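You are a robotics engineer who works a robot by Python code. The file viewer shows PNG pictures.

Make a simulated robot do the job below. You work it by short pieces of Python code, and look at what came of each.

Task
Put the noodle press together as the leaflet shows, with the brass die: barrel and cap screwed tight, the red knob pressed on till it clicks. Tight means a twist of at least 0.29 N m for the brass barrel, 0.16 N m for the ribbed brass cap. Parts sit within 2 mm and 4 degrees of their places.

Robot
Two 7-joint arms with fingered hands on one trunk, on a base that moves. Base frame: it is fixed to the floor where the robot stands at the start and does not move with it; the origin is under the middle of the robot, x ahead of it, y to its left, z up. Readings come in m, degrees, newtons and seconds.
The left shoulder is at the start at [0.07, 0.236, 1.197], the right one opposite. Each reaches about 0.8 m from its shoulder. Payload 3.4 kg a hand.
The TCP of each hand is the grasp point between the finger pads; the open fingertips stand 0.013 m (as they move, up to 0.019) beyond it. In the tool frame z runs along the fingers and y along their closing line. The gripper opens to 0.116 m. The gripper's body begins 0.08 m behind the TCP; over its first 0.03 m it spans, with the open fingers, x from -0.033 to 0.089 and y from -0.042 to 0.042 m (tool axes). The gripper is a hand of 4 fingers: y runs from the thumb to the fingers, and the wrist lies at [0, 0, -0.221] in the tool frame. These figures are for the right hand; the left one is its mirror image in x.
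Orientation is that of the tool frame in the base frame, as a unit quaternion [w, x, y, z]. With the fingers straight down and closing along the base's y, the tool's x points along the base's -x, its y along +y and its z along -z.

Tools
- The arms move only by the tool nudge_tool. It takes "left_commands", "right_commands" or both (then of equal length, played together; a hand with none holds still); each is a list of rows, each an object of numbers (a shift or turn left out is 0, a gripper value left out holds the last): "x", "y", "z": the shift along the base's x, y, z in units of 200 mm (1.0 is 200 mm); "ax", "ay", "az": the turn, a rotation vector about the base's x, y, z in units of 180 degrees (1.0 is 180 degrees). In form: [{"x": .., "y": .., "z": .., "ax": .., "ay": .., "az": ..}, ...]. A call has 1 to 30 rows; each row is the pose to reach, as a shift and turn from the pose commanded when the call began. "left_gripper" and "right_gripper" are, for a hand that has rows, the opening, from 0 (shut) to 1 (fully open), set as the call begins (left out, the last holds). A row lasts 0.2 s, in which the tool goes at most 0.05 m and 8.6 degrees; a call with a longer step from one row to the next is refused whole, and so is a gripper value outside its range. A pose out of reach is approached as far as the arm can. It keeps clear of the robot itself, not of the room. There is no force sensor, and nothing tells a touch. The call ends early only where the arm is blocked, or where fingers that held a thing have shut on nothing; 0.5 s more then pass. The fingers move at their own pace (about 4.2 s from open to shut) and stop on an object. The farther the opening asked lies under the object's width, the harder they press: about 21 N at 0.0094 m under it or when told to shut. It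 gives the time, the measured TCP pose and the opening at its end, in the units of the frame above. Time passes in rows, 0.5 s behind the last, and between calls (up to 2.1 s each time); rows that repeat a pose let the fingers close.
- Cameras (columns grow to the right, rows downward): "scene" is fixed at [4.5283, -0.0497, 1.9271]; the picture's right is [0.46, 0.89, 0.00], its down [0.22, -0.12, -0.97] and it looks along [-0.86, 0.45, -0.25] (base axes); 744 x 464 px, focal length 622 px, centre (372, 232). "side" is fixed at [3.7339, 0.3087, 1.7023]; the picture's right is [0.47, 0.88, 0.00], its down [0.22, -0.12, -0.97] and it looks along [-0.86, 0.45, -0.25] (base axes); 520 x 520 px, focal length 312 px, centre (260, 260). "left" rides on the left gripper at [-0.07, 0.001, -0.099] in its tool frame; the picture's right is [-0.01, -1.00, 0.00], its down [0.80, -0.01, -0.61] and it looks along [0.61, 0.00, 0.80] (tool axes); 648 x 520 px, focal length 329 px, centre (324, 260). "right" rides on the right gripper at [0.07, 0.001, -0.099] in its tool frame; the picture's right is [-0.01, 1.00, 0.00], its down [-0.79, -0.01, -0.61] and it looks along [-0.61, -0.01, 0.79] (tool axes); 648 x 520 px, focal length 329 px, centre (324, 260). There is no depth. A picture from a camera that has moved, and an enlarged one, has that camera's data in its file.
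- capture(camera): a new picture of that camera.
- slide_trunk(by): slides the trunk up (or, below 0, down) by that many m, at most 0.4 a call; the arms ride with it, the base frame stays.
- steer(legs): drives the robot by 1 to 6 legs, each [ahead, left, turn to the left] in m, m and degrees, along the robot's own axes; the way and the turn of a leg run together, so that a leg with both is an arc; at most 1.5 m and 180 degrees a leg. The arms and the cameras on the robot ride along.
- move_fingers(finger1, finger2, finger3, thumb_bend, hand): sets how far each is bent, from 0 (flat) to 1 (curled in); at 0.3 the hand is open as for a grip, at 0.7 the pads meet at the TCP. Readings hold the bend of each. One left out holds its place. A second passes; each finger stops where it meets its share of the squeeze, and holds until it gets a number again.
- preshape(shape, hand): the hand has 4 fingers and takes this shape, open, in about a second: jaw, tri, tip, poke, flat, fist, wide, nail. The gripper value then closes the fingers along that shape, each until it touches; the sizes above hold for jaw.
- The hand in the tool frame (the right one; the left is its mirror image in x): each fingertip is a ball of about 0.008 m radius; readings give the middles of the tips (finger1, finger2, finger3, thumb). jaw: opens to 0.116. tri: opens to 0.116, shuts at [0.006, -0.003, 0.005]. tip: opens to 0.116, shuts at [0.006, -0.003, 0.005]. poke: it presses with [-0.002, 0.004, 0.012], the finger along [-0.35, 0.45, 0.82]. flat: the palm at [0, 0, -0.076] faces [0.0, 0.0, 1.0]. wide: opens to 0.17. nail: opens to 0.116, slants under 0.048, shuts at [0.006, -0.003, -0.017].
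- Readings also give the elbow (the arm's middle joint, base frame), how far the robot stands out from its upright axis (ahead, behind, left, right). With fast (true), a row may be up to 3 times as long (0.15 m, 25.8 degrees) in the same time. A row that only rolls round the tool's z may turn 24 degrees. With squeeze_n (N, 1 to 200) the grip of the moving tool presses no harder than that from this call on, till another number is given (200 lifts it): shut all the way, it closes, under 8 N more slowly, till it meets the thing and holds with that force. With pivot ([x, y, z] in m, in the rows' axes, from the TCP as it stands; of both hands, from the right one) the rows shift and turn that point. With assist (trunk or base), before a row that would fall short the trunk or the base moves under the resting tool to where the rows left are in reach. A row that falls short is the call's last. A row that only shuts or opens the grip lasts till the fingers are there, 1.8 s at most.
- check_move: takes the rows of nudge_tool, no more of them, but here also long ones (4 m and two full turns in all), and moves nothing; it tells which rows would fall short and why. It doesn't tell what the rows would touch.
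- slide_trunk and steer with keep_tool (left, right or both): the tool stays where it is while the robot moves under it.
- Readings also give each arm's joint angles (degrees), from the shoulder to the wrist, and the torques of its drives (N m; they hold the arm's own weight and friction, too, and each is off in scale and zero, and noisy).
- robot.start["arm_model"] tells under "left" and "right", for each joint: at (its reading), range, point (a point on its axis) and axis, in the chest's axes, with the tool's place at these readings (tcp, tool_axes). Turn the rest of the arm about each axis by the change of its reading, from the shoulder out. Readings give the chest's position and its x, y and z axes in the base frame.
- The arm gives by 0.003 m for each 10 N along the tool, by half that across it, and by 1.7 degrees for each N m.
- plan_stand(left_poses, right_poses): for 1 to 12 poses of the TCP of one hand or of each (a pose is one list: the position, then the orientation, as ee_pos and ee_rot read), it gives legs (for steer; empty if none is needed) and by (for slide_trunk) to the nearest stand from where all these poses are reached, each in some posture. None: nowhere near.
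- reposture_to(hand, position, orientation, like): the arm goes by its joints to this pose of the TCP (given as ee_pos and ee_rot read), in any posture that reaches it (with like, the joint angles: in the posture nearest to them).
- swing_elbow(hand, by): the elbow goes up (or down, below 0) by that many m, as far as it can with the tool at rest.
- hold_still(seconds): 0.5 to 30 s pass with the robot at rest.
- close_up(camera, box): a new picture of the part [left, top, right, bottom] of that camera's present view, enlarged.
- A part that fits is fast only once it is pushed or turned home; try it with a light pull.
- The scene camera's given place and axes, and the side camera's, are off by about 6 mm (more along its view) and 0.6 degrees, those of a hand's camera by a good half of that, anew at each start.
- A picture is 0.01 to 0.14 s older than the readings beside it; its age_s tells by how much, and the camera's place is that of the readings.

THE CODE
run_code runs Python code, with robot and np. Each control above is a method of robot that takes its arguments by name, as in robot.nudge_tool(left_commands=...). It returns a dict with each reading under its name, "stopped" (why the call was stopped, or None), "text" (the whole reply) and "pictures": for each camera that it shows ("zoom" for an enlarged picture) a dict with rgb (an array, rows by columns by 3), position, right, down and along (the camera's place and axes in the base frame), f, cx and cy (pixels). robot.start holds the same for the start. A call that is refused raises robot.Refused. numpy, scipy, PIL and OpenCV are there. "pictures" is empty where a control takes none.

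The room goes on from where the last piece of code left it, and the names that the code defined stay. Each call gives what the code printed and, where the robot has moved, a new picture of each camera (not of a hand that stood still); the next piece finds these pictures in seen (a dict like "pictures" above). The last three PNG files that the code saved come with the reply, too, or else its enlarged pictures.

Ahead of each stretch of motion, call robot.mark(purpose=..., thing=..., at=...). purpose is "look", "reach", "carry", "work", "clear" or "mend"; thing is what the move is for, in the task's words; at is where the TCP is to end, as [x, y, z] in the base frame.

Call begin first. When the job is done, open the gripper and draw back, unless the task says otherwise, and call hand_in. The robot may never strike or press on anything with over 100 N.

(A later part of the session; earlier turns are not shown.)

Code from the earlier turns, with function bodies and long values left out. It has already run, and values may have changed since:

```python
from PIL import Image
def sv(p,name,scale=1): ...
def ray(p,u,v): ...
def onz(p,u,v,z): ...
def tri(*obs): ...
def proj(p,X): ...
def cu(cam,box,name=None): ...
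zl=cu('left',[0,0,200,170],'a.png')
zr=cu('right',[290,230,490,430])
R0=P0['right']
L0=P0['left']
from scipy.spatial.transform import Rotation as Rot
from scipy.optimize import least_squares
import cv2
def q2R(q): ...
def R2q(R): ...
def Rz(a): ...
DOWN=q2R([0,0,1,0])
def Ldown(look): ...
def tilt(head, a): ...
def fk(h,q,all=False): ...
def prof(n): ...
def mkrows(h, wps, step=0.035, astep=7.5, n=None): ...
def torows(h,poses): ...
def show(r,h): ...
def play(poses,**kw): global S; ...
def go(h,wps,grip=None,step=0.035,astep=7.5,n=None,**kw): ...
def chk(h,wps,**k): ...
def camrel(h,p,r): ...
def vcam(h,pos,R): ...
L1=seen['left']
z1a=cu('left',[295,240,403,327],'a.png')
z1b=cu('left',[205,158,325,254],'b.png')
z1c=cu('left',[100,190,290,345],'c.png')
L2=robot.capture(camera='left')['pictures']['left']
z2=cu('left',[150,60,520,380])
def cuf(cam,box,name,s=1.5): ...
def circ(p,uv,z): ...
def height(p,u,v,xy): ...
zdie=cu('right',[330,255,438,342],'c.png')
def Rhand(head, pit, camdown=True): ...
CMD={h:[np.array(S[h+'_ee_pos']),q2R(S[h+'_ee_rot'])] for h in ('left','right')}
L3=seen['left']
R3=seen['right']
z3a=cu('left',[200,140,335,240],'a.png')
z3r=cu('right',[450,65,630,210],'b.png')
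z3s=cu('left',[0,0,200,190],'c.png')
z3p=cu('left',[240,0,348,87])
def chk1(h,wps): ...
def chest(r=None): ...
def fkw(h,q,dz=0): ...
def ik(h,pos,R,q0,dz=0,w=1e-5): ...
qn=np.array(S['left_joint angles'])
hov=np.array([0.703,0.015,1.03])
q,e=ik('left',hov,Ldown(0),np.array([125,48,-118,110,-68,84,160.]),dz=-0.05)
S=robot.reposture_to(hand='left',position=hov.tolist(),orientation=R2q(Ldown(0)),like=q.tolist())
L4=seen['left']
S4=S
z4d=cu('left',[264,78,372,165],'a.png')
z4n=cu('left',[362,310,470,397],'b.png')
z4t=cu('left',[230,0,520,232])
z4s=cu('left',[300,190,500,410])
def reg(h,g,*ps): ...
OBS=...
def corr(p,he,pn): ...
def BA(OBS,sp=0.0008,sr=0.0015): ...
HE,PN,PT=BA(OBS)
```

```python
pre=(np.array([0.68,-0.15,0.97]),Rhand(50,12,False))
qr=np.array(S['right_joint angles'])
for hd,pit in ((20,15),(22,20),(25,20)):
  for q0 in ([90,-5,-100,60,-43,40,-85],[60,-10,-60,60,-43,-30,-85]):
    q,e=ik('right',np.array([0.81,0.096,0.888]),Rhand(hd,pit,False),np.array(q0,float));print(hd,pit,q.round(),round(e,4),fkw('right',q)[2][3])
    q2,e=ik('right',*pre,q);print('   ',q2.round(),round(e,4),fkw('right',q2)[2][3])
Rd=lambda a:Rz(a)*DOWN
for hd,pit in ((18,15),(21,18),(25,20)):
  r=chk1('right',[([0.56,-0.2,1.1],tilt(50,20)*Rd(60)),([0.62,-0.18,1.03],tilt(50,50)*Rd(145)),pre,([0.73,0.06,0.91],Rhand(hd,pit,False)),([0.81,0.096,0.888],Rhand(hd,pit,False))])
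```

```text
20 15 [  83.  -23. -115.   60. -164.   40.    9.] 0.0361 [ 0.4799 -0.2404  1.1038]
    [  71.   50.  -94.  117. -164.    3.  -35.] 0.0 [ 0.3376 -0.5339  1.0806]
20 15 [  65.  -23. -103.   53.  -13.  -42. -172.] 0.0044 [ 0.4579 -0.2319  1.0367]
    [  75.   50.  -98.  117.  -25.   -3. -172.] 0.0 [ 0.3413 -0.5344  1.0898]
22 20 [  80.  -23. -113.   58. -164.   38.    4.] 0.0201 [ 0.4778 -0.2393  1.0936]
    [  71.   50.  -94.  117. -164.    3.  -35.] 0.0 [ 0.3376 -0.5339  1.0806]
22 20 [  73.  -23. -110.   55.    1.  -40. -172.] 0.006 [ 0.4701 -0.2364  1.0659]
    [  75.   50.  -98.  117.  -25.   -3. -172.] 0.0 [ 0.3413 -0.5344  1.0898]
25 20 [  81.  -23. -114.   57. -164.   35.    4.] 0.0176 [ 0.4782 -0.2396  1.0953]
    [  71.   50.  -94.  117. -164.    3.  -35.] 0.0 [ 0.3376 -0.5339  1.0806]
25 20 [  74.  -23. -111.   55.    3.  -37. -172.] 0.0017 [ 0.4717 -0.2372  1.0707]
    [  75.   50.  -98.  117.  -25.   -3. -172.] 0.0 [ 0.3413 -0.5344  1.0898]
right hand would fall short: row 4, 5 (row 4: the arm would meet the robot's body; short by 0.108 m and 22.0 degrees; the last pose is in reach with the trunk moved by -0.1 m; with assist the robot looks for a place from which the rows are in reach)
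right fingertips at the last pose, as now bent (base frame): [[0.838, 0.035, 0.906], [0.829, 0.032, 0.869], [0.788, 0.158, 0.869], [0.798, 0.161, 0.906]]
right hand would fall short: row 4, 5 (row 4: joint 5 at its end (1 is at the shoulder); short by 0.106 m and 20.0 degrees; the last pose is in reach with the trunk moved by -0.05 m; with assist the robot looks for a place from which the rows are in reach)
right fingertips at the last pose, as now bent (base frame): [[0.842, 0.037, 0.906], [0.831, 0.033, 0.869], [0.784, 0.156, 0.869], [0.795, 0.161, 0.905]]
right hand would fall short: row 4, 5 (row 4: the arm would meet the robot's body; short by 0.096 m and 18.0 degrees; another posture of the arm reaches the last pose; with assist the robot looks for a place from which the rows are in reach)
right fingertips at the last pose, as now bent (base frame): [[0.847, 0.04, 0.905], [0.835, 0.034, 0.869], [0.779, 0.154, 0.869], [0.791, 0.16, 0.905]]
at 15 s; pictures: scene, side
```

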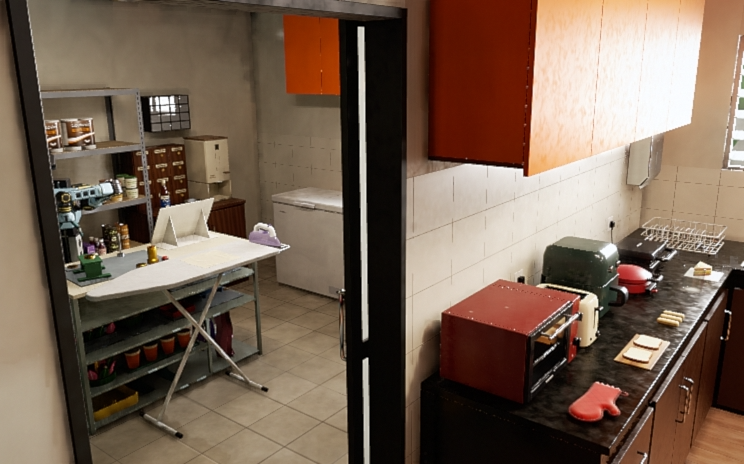

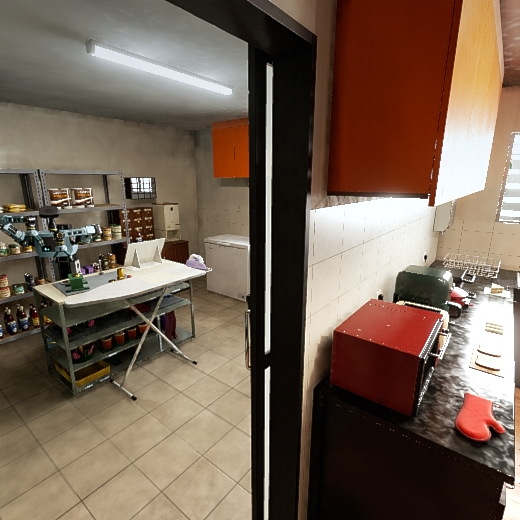

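```python
pre=(np.array([0.71,-0.145,0.965]),Rhand(52,46))
r=chk1('right',[pre,([0.80,0.0,0.90],Rhand(32,46)),([0.81,0.028,0.873],Rhand(32,46))])
def go2(wl,wr,gl=None,gr=None,step=0.035,astep=7.5,**kw):
    n=max(len(mkrows('left',wl,step,astep)),len(mkrows('right',wr,step,astep)))
    if gl is not None: kw['left_gripper']=float(gl)
    if gr is not None: kw['right_gripper']=float(gr)
    return play(dict(left=mkrows('left',wl,step,astep,n),right=mkrows('right',wr,step,astep,n)),**kw)
if r['text'].startswith('every'):
    go2([([0.711,0.013,0.90],Ldown(0))],[pre],gl=0.068/0.116)
    S5=S;print(S['left_fingertips'],S['left_bend'])
    L5=robot.capture(camera='left')['pictures']['left'];R5=robot.capture(camera='right')['pictures']['right']
    def around(cam,p,X,w=108,name=None):
        u,v=proj(p,X); H,W=p['rgb'].shape[:2]; h=w*H/W
        l=int(round(np.clip(u-w/2,0,W-w)));t=int(round(np.clip(v-h/2,0,H-h)))
        return cu(cam,[l,t,l+w,int(t+h)],name)
    z5d=around('left',L5,PT['die'],200,'a.png')
    z5r=around('right',R5,PT['die']+[0,0,0.015],150,'b.png')
    z5n=around('right',R5,PT['neck'],108,'c.png')
```

```text
right hand would fall short: row 2, 3 (row 2: the arm would meet the other arm; short by 0.024 m and 3.0 degrees; no clear posture reaches the last pose from here; it does with the base 0.1 m ahead and 0.0 to the left; it does with the tool turned by [12.0, -5.0, 7.0] degrees about the base axes; with assist the robot looks for a place from which the rows are in reach)
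right fingertips at the last pose, as now bent (base frame): [[0.765, 0.078, 0.857], [0.788, 0.092, 0.884], [0.858, -0.02, 0.884], [0.835, -0.034, 0.857]]
at 15 s; pictures: scene, side
```

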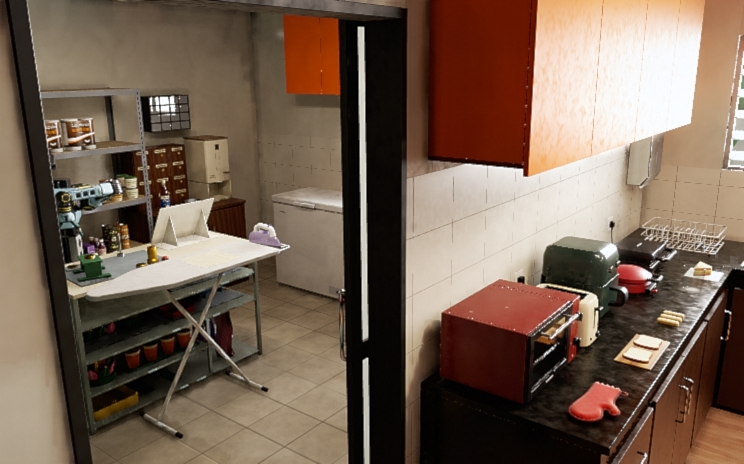

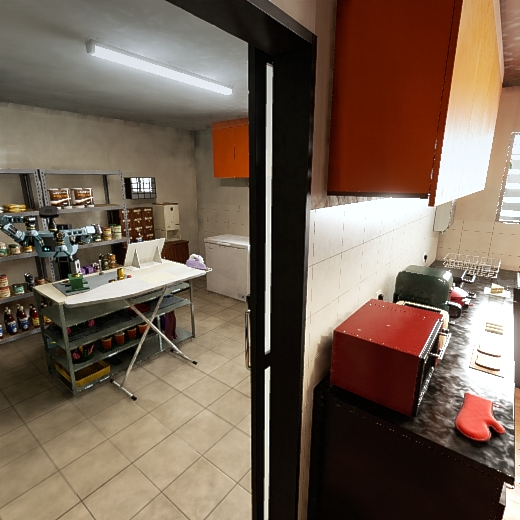

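```python
print(ik('right',np.array([0.81,0.028,0.873]),Rhand(32,46),np.array([80,-5,-100,50,-40,30,110.])))
def around(cam,p,X,w=108,name=None):
    u,v=proj(p,X); H,W=p['rgb'].shape[:2]; h=w*H/W
    l=int(round(np.clip(u-w/2,0,W-w)));t=int(round(np.clip(v-h/2,0,H-h)))
    return cu(cam,[l,t,l+w,int(t+h)],name)
def cap_(c): return robot.capture(camera=c)['pictures'][c]
go2([([0.711,0.013,0.90],Ldown(0))],[pre],gl=0.062/0.116)
S5=S;print(S['left_fingertips'],S['left_bend'])
L5=cap_('left');R5=cap_('right')
z5d=around('left',L5,PT['die'],200,'a.png')
z5r=around('right',R5,PT['die']+[0,0,0.015],170,'b.png')
z5n=around('right',R5,PT['neck'],108,'c.png')
```

```text
(array([  98.8662,  -22.9463, -130.3447,   55.5152,  -88.6605,   21.767 ,
        134.6101]), np.float64(1.1120759922069992e-05))
left t 19.7 stop None pos [0.7116, 0.0119, 0.9005] err mm [ 0.6 -1.1  0.5] rot err [-0.23  0.23 -0.11] grip 0.0612
   q [112.6, 47.7, -121.3, 107.7, -79.4, 72.1, 160.8] tau [11.09, -0.67, 5.86, -1.43, 0.04, 0.0, -0.06]
right t 19.7 stop None pos [0.7086, -0.1446, 0.9649] err mm [-1.4  0.4 -0.1] rot err [-0.17  0.2  -0.23] grip 0.1159
   q [102.1, 32.6, -107.3, 104.5, -83.9, 33.3, 91.7] tau [13.13, 0.27, 6.38, -0.99, -0.13, -0.63, 0.06]
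[[-0.0187, 0.0391, 0.0049], [0.0184, 0.0385, 0.0039], [0.0186, -0.0384, 0.0032], [-0.0198, -0.0395, 0.0051]] [0.49, 0.49, 0.49, 0.49]
at 20 s; pictures: scene, right, left, side, a.png, b.png, c.png
```

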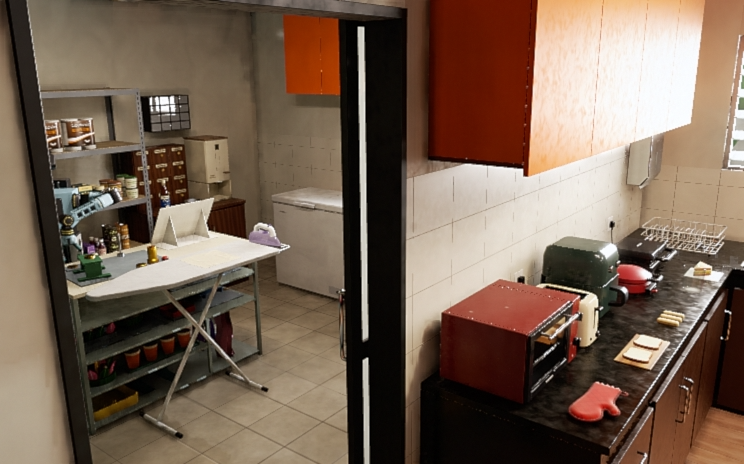

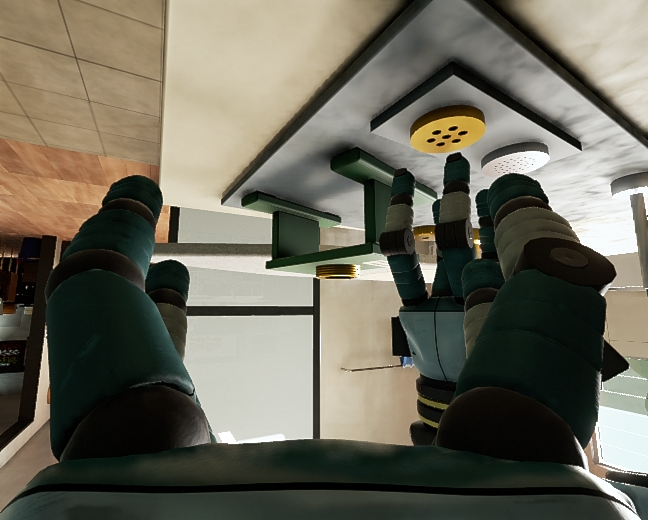

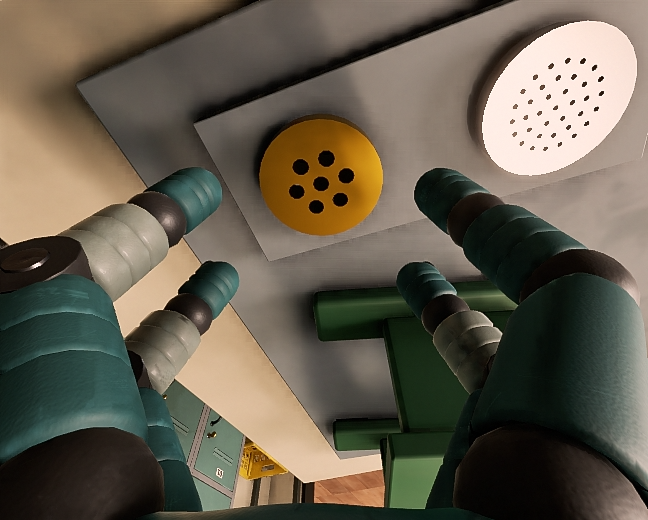

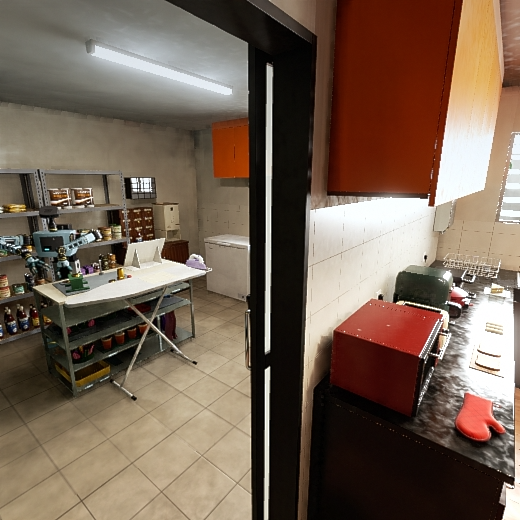

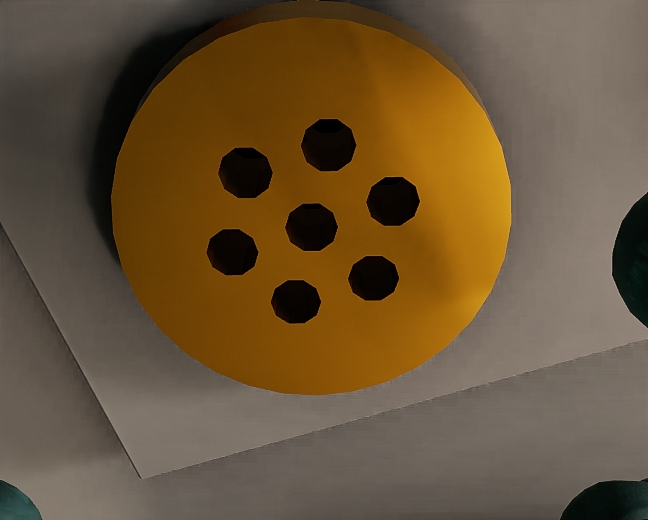

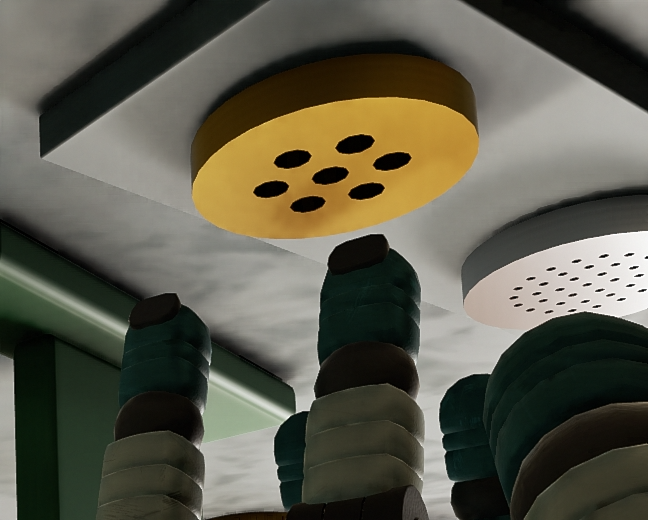

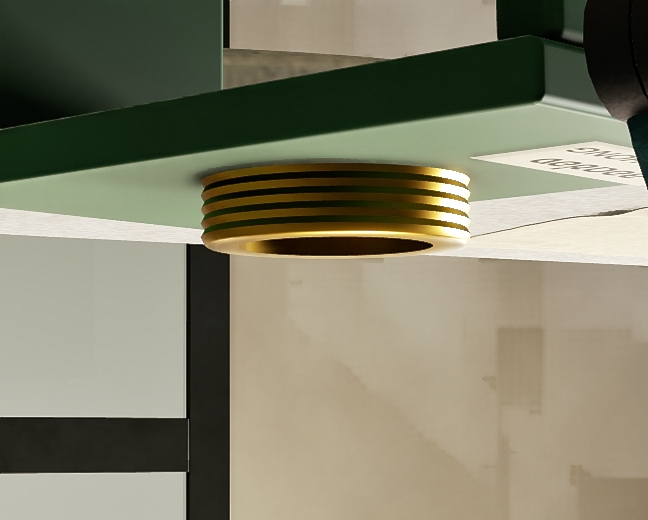

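```python
reg('left','L5',L5,z5d);reg('right','R5',R5,z5r,z5n)
OBS['die']+=[(z5d,311,227),(z5r,330,175)]
OBS['tray3']+=[(z5d,141,478),(z5r,40,156)]
OBS['tray4']+=[(L5,194,124)]
OBS['grey']+=[(L5,557,104)]
OBS['lab1']+=[(z5n,470,157)]
OBS['neck']+=[(z5n,336,245)]
HE,PN,PT=BA(OBS)
def C(p,h=None,g=True):
    return corr(p,HE[h or p['h']],PN.get(p.get('g'),np.zeros(6)) if g else np.zeros(6))
cd=circ(C(z4d),[(111,280),(140,152),(315,45),(470,108),(538,275),(490,420),(330,493),(180,430)],PT['die'][2]);print(cd)
o=C(z5r)['position'];dv=PT['die'][:2]-o[:2];dv/=np.linalg.norm(dv);e=PT['die'][:2]-dv*cd[0][2]
print(proj(C(z5r),np.r_[e,PT['die'][2]]),proj(C(z5r),np.r_[e,PT['die'][2]-0.008]),proj(C(z5r),np.r_[e,PT['tray3'][2]]))
def tips(r,h): return np.array(r[h+'_ee_pos'])+q2R(r[h+'_ee_rot']).apply(r[h+'_fingertips'])
def drawballs(p,X,name,rad=0.008):
    im=p['rgb'].copy()
    for x in X:
        u=proj(p,x); rr=rad*p['f']/((x-p['position'])@p['along'])
        cv2.circle(im,(int(u[0]),int(u[1])),int(rr),(255,0,0),1)
    Image.fromarray(im).save(name)
drawballs(C(L5),tips(S5,'left'),'a.png');drawballs(C(z5r),tips(S5,'left'),'b.png')
print(PN['L5'],PN['R5'])
```

```text
cost 41.72602186744644 he {'left': array([0.0021, 0.001 , 0.0079, 0.0023, 0.0018, 0.0035]), 'right': array([-0.0004,  0.0005, -0.0002, -0.0023, -0.0001, -0.0041])} sd {'left': array([0.0011, 0.0015, 0.0011, 0.0023, 0.0021, 0.002 ]), 'right': array([0.0015, 0.0016, 0.0013, 0.0026, 0.0027, 0.0022])}
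die [0.7101 0.013  0.8527] [0.001  0.001  0.0016]
grey [0.6771 0.1066 0.8524] [0.001  0.0009 0.0016]
tray1 [0.7008 0.1617 0.843 ] [0.0011 0.001  0.0016]
tray2 [0.626  0.1355 0.8429] [0.001  0.0009 0.0016]
tray3 [ 0.7617 -0.017   0.8431] [0.0011 0.001  0.0016]
tray4 [ 0.6873 -0.0423  0.842 ] [0.0011 0.001  0.0018]
lab1 [0.8392 0.0868 0.9347] [0.0012 0.0011 0.0016]
lab2 [0.8327 0.147  0.9356] [0.0017 0.0011 0.0018]
lab3 [0.8051 0.144  0.934 ] [0.0016 0.001  0.0017]
neck [0.8826 0.1013 0.9478] [0.0013 0.0011 0.0016]
barrel [0.8186 0.4391 0.9316] [0.0021 0.0012 0.002 ]
cap [0.8683 0.3666 0.8506] [0.0023 0.0011 0.0022]
knob [0.8128 0.5103 0.859 ] [0.0023 0.0013 0.0022]
pl [0.5765 0.2876 0.9768] [0.0014 0.001  0.0019]
leafk [0.3768 0.5586 0.8841] [0.0011 0.0022 0.0043]
(array([0.7102, 0.0131, 0.0281]), np.float64(0.0004632434501441532))
[325.2757 104.1326] [322.7945  65.2234] [322.315   57.7042]
[ 0.0013 -0.0007 -0.0004 -0.     -0.0005 -0.0009] [ 0.0004  0.0001  0.0006  0.0008 -0.0003 -0.0005]
at 20 s; pictures: a.png, b.png
```

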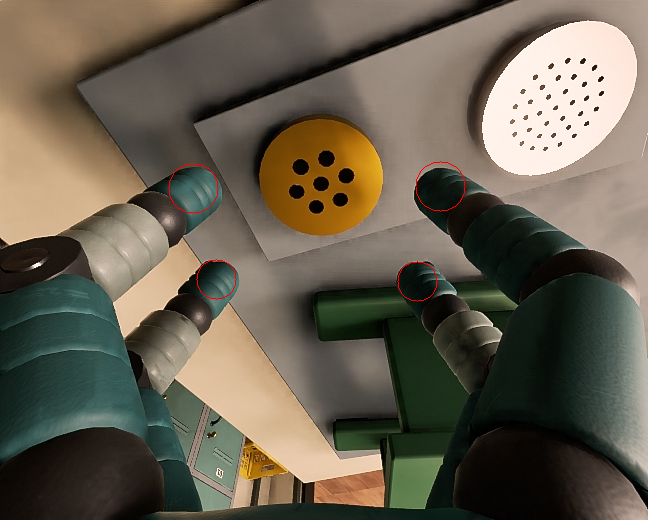

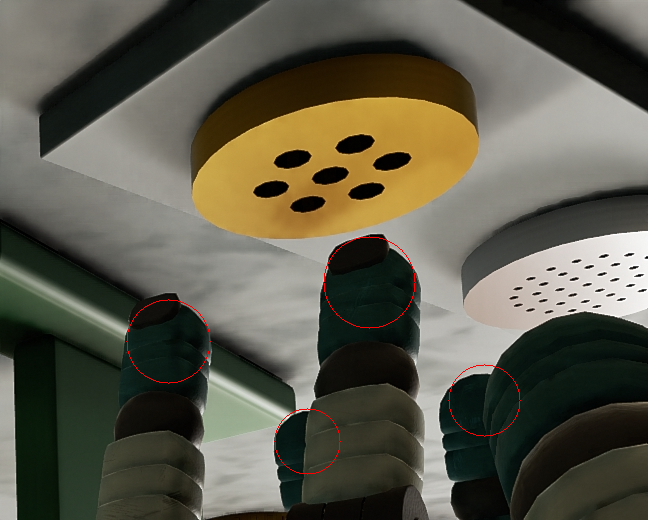

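```python
robot.mark(purpose='reach',thing='brass die',at=[0.7095,0.0142,0.856])
go('left',[([0.7095,0.0142,0.856],Ldown(0))],step=0.012)
S6=S;L6=cap_('left');R6=cap_('right');reg('left','L6',L6);reg('right','R5',R6)
z6r=around('right',R6,PT['die'],140);reg('right','R5',z6r)
Image.fromarray(z6r['rgb'][::-1,::-1]).resize((1296,1040),Image.LANCZOS).save('a.png')
print(tips(S,'left'))
```

```text
left t 21.3 stop None pos [0.7093, 0.014, 0.8558] err mm [-0.2 -0.2 -0.2] rot err [-0.11  0.23 -0.11] grip 0.0612
   q [107.5, 46.8, -123.4, 106.9, -83.9, 67.1, 161.9] tau [10.79, -0.73, 5.75, -1.23, -0.03, -0.07, -0.06]
[[ 0.6905 -0.0251  0.8511]
 [ 0.7276 -0.0245  0.8519]
 [ 0.728   0.0524  0.8524]
 [ 0.6896  0.0535  0.8507]]
at 21 s; pictures: scene, left, side, a.png
```

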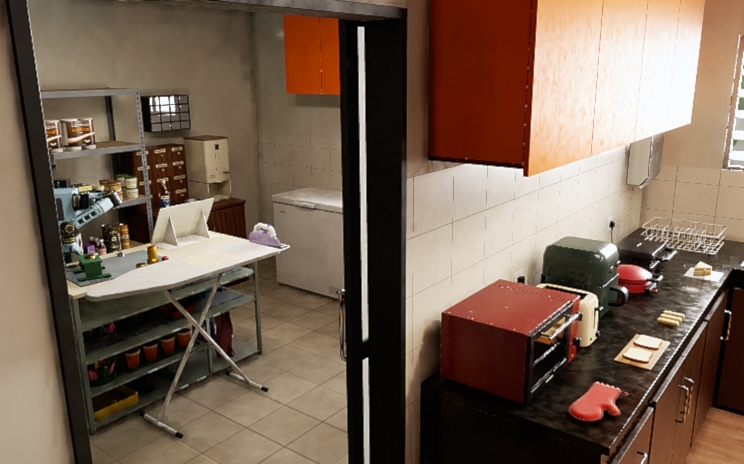

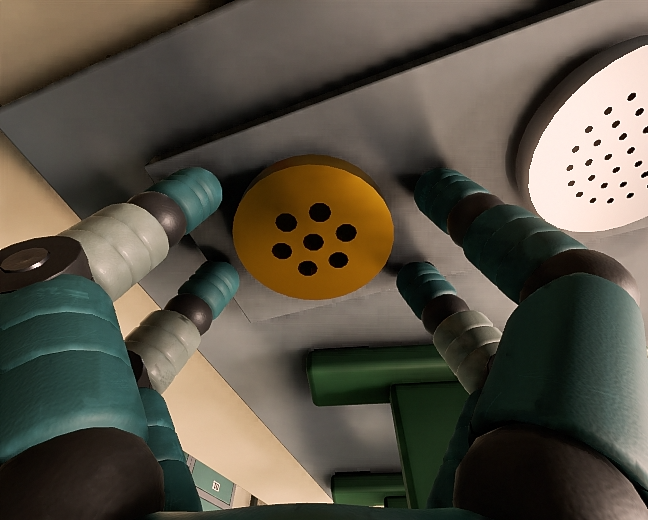

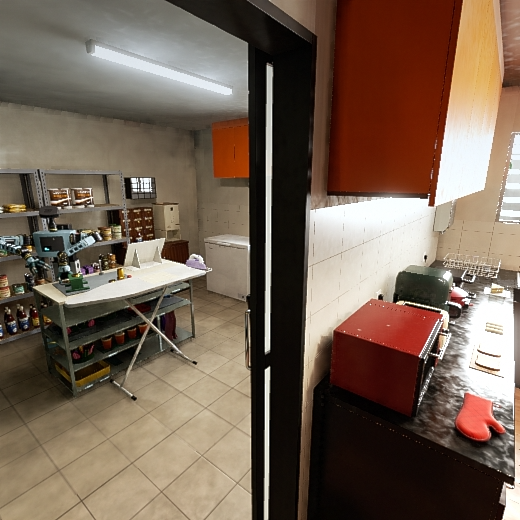

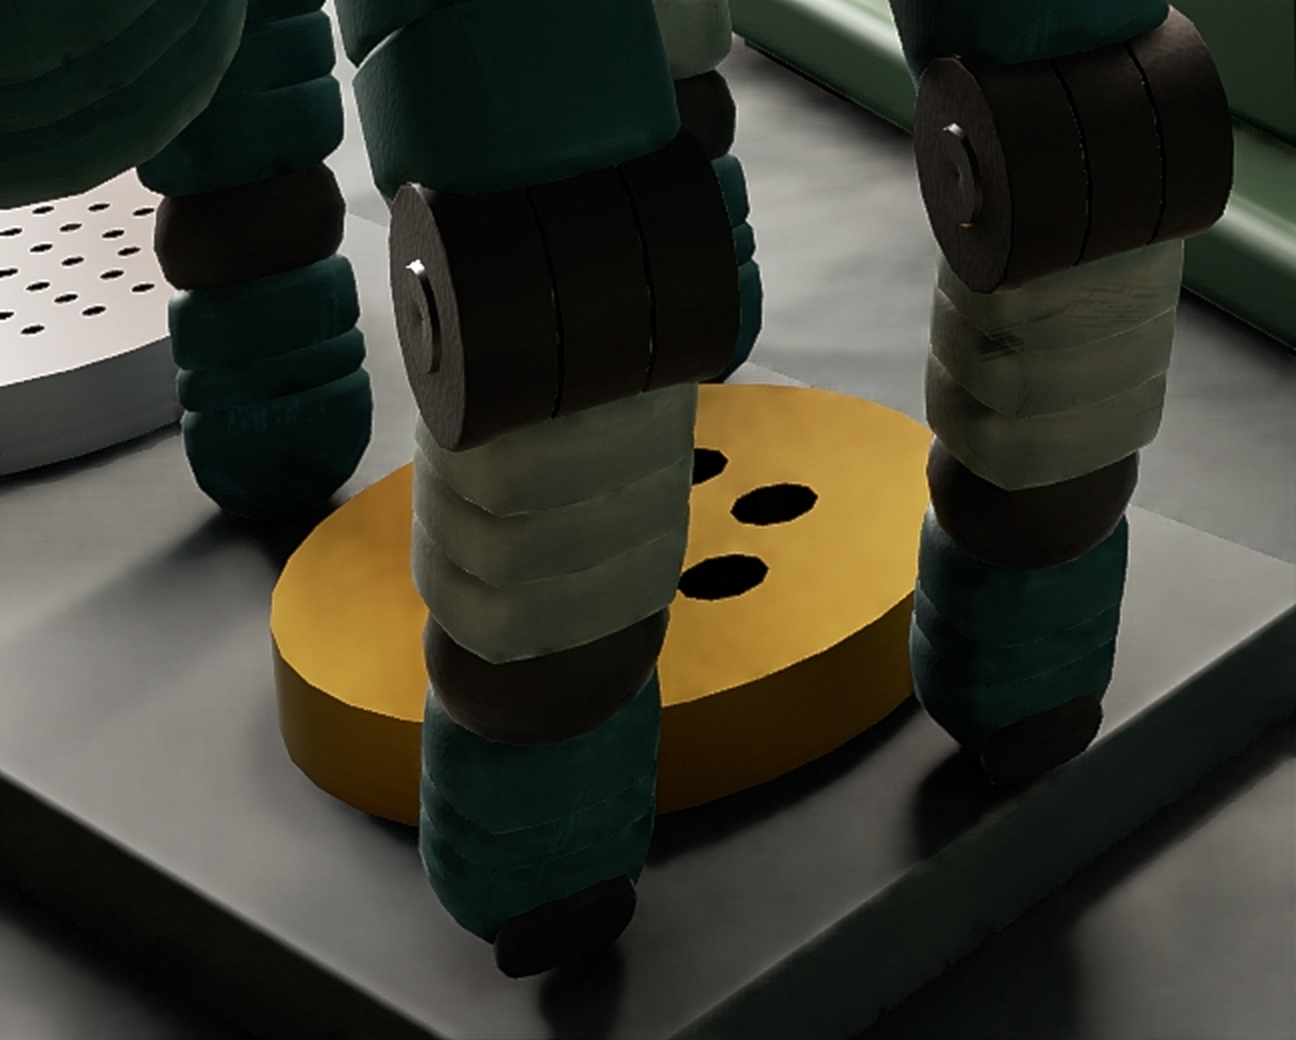

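```python
z6d=around('left',L6,PT['die'],108);reg('left','L6',z6d)
def blob(p,uv,thr=50,r=70):
    g=p['rgb'][...,0]<thr; n,lab,st,ce=cv2.connectedComponentsWithStats(g.astype('uint8'))
    ok=[i for i in range(1,n) if st[i,4]>100]; i=min(ok,key=lambda i:np.linalg.norm(ce[i]-uv)); return ce[i],st[i]
o,d=ray(L6,313.5,242.5);b=blob(z6d,proj(z6d,o+d));print(b)
OBS['die']+=[(z6d,*b[0])];OBS['tray4']+=[(L6,146,165)];OBS['tray3']+=[(L6,249,321)]
HE,PN,PT=BA(OBS);print(PN['L6'])
drawballs(C(z6r),tips(S6,'left'),'b.png')
```

```text
(array([302.1911, 230.1937]), array([ 239,  180,  127,  101, 9931], dtype=int32))
cost 45.1602040928793 he {'left': array([0.0018, 0.0012, 0.0081, 0.003 , 0.0024, 0.0036]), 'right': array([-0.    ,  0.0006, -0.0002, -0.0017, -0.0003, -0.0037])} sd {'left': array([0.001 , 0.0014, 0.0011, 0.0022, 0.002 , 0.0019]), 'right': array([0.0015, 0.0016, 0.0013, 0.0025, 0.0026, 0.0022])}
die [0.7099 0.0132 0.8527] [0.001  0.001  0.0015]
grey [0.6769 0.1067 0.8524] [0.001  0.0009 0.0016]
tray1 [0.7005 0.1618 0.8431] [0.0011 0.001  0.0016]
tray2 [0.6257 0.1357 0.843 ] [0.001  0.0009 0.0016]
tray3 [ 0.7614 -0.0169  0.8431] [0.0011 0.001  0.0016]
tray4 [ 0.6868 -0.0421  0.8422] [0.001  0.001  0.0016]
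lab1 [0.8389 0.0869 0.9345] [0.0012 0.0011 0.0016]
lab2 [0.8326 0.1471 0.9354] [0.0017 0.0011 0.0018]
lab3 [0.805  0.1441 0.9339] [0.0016 0.001  0.0017]
neck [0.8824 0.1014 0.9476] [0.0013 0.0011 0.0016]
barrel [0.8183 0.439  0.9315] [0.0021 0.0012 0.002 ]
cap [0.8679 0.3665 0.8505] [0.0023 0.0011 0.0022]
knob [0.8124 0.5101 0.859 ] [0.0023 0.0013 0.0022]
pl [0.5765 0.2875 0.9768] [0.0014 0.001  0.0019]
leafk [0.3768 0.5583 0.8842] [0.0011 0.0022 0.0043]
[ 0.0009 -0.0007 -0.0003 -0.0002 -0.0003  0.0005]
at 21 s; pictures: b.png
```

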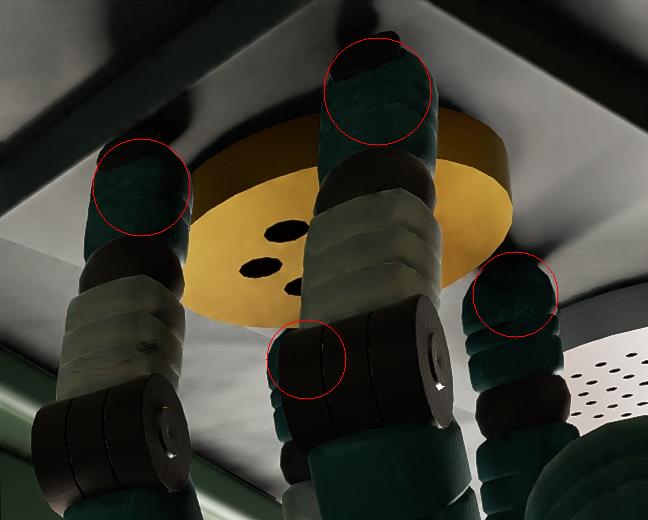

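```python
def hold(h,grip,n=1,**kw):
    return play({h:[(CMD[h][0].copy(),CMD[h][1])]*n},**{h+'_gripper':float(grip)},**kw)
hold('left',0,squeeze_n=10)
print(S['left_fingertips'],S['left_bend'])
if 0.04<S['left_grip_width']<0.05:
    robot.mark(purpose='carry',thing='brass die',at=[0.8824,0.1014,0.96])
    go('left',[([0.7095,0.0142,0.885],Ldown(0))],step=0.009)
    print(S['left_fingertips'],S['left_bend'])
S7=S;L7=cap_('left');R7=cap_('right')
z7r=around('right',R7,np.array(S['left_ee_pos'])-[0,0,0.005],140)
def svf(p,name,s=1.5,g=1.0):
    a=(255*(p['rgb'][::-1,::-1]/255.)**g).astype('uint8'); im=Image.fromarray(a); im.resize((int(im.width*s),int(im.height*s)),Image.LANCZOS).save(name)
svf(z7r,'a.png',g=0.7)
```

```text
left t 23.0 stop None pos [0.7088, 0.014, 0.8559] err mm [-0.7 -0.2 -0.1] rot err [-0.23  0.23 -0.11] grip 0.0393
   q [107.5, 46.8, -123.4, 106.9, -83.8, 67.1, 161.9] tau [10.56, -0.02, 5.12, -1.2, 0.02, 0.2, -0.06]
[[-0.0195, 0.028, 0.0039], [0.0188, 0.028, 0.0043], [0.0188, -0.0273, 0.0035], [-0.0187, -0.0261, 0.004]] [0.56, 0.56, 0.57, 0.57]
at 23 s; pictures: scene, left, side, a.png
```

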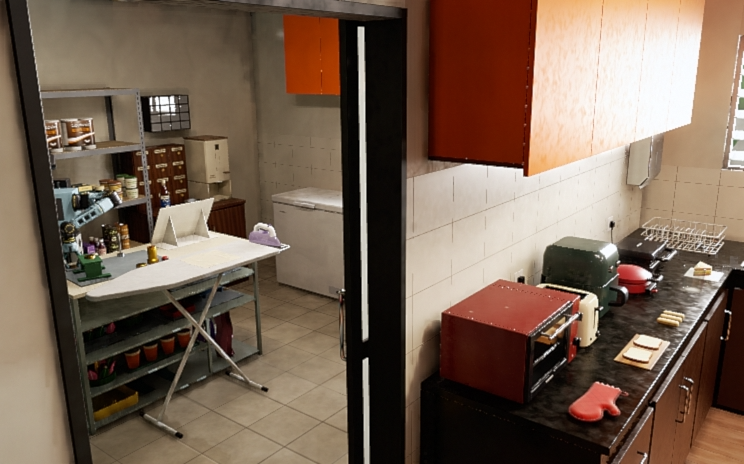

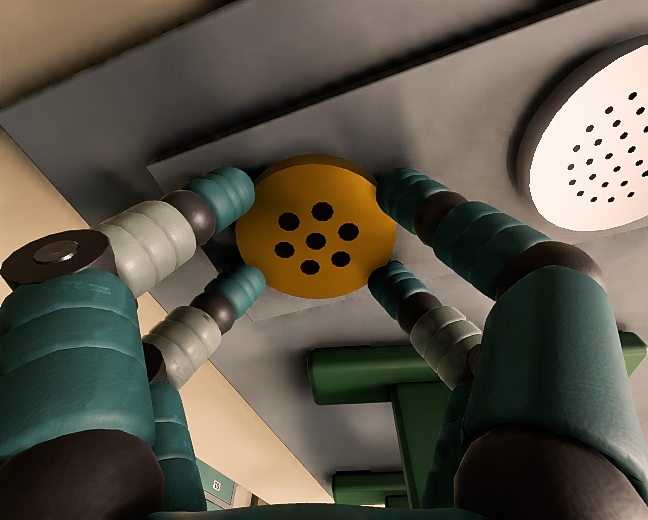

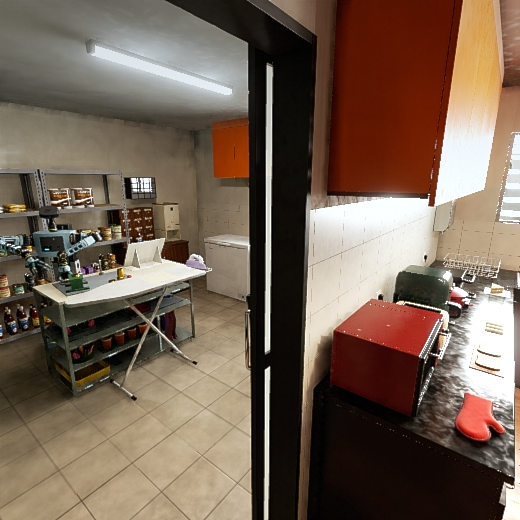

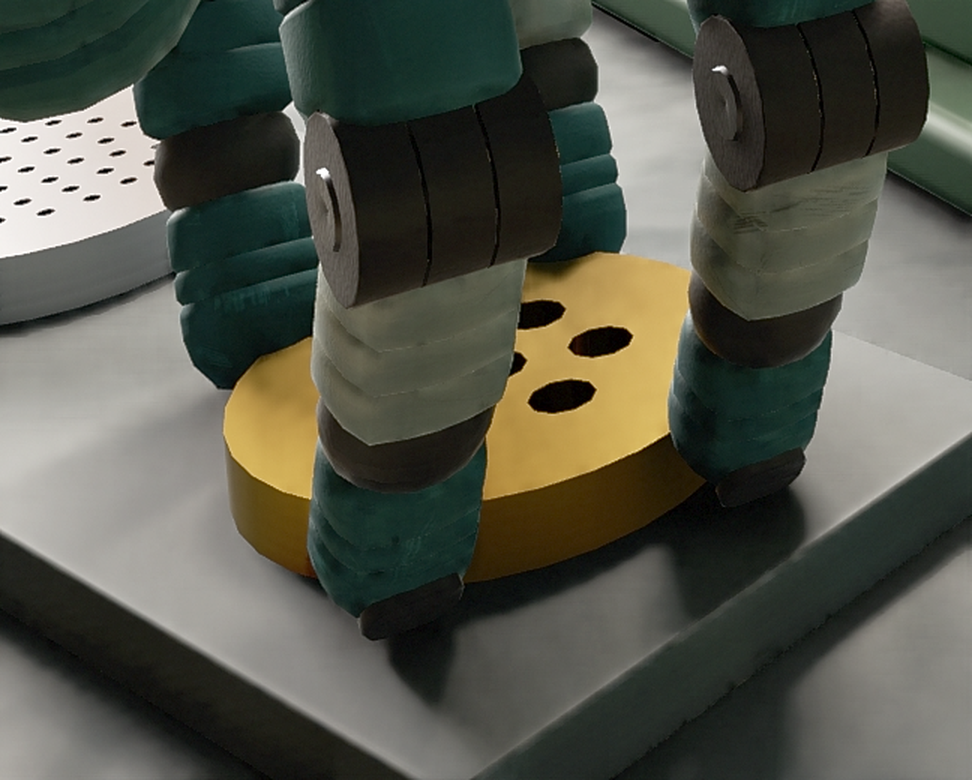

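```python
robot.mark(purpose='carry',thing='brass die',at=[0.8824,0.1014,0.96])
z7d=cu('left',[262,198,370,285]);b0=blob(z7d,[324,260])[0]
go('left',[([0.7095,0.0142,0.872],Ldown(0))],step=0.006)
print(S['left_fingertips'],S['left_bend'])
z8d=cu('left',[262,198,370,285]);print(b0,blob(z8d,[324,260])[0])
z8r=around('right',R7,np.array(S['left_ee_pos'])-[0,0,0.008],140)
svf(z8r,'a.png',g=0.7)
```

```text
left t 24.1 stop None pos [0.7071, 0.0149, 0.8701] err mm [-2.4  0.7 -1.9] rot err [-0.23  0.11 -0.11] grip 0.0317
   q [109.1, 47.7, -122.5, 107.9, -82.8, 69.0, 161.8] tau [12.21, -0.26, 6.59, -1.39, 0.12, 0.05, -0.1]
[[-0.0191, 0.0225, 0.0035], [0.019, 0.0235, 0.0044], [0.0191, -0.0221, 0.0042], [-0.0199, -0.0215, 0.0042]] [0.6, 0.6, 0.6, 0.59]
[324.0928 257.5341] [333.5291 203.2461]
at 24 s; pictures: scene, left, side, a.png
```

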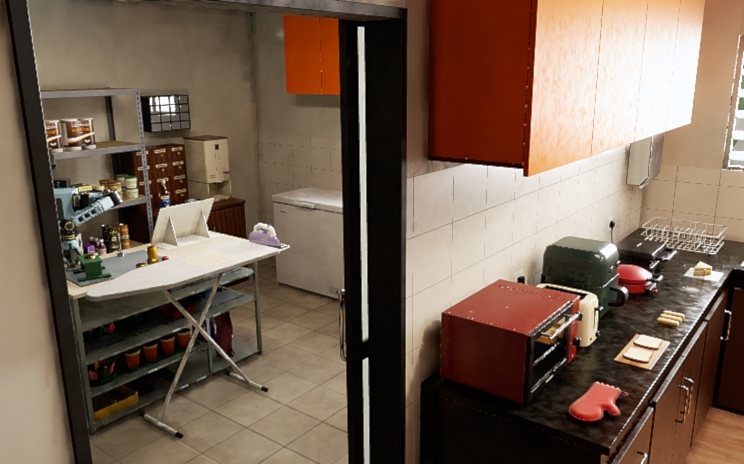

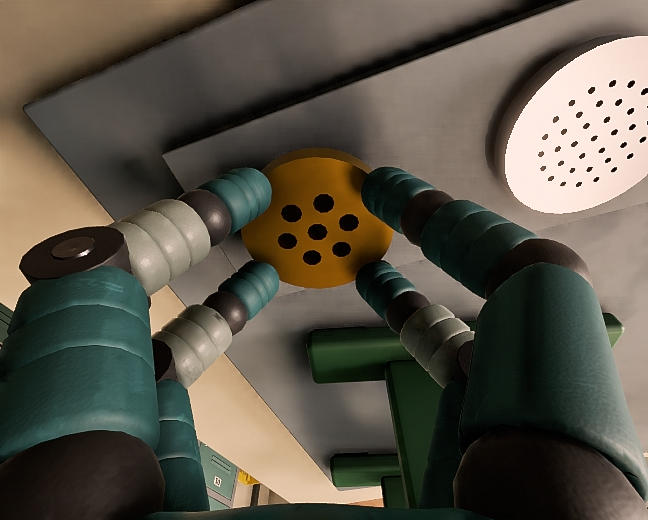

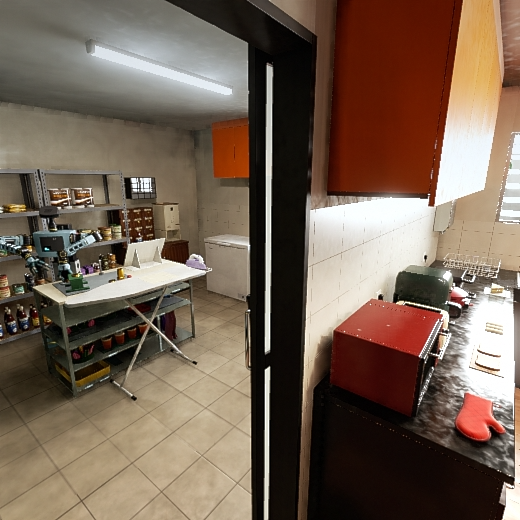

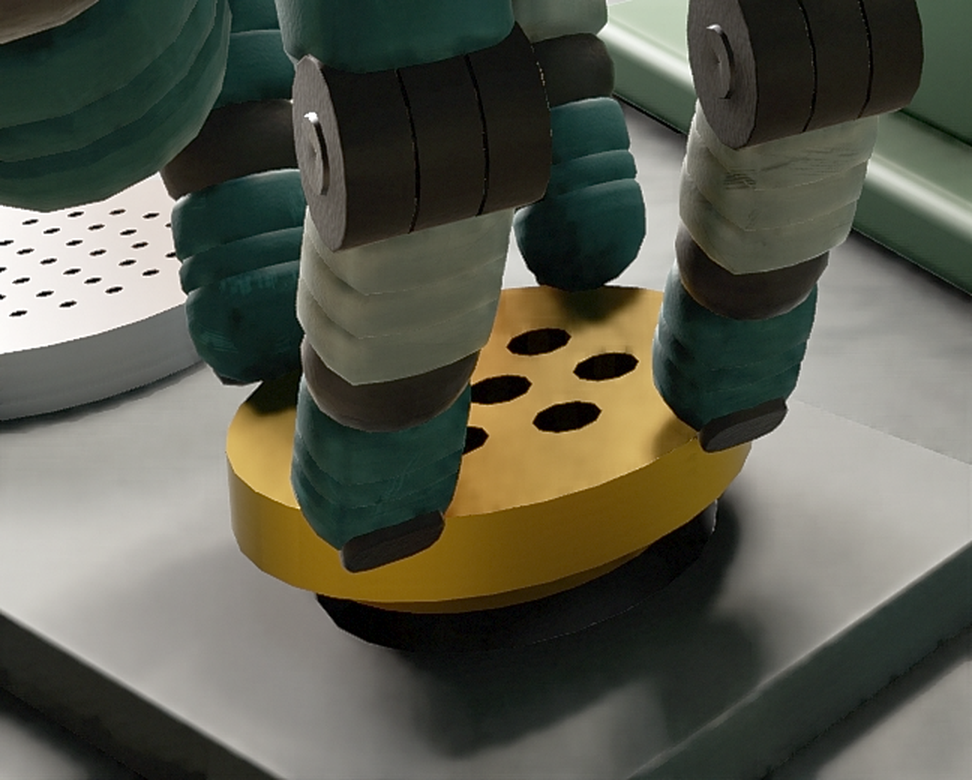

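```python
S8=S
reg('right','R5',z7r,z8r);reg('left','L6',z7d,z8d)
def ring(im,p,c,r,col=(0,255,0),n=90):
    for a in np.linspace(0,2*np.pi,n,endpoint=False):
        u=proj(p,np.array(c)+r*np.array([np.cos(a),np.sin(a),0])); 
        if 0<=u[0]<im.shape[1] and 0<=u[1]<im.shape[0]: im[int(u[1]),int(u[0])]=col
u8=(647.5-499/1.5,519.5-389/1.5)
X8=tri((C(z8d),334,203.7),(C(z8r),*u8));print(X8,tips(S8,'left'))
for p,s,c,nm in ((z7r,S7,PT['die']+[0,0.0008,0],'a.png'),(z8r,S8,X8[0],'b.png')):
    q=C(p);im=(255*(p['rgb']/255.)**0.6).astype('uint8')
    for x in tips(s,'left'):
        u=proj(q,x); rr=0.008*q['f']/((x-q['position'])@q['along']); cv2.circle(im,(int(u[0]),int(u[1])),int(rr),(255,0,0),1)
    ring(im,q,c,0.0281,n=300);ring(im,q,c-[0,0,0.009],0.0281,n=300)
    Image.fromarray(im[::-1,::-1]).resize((1296,1040),Image.LANCZOS).save(nm)
z=cu('left',[215,140,425,308]);svf(z,'c.png',g=0.6)
z=cu('left',[262,198,370,285]);print(blob(z,[324,240])[0])
```

```text
(array([0.7101, 0.0155, 0.8627]), [0.0002177650291505164, 0.00021776502915068984]) [[ 0.6879 -0.0076  0.8667]
 [ 0.726  -0.0087  0.8658]
 [ 0.7262  0.0369  0.8658]
 [ 0.6872  0.0364  0.8659]]
[333.5579 203.239 ]
at 24 s; pictures: a.png, b.png, c.png
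```

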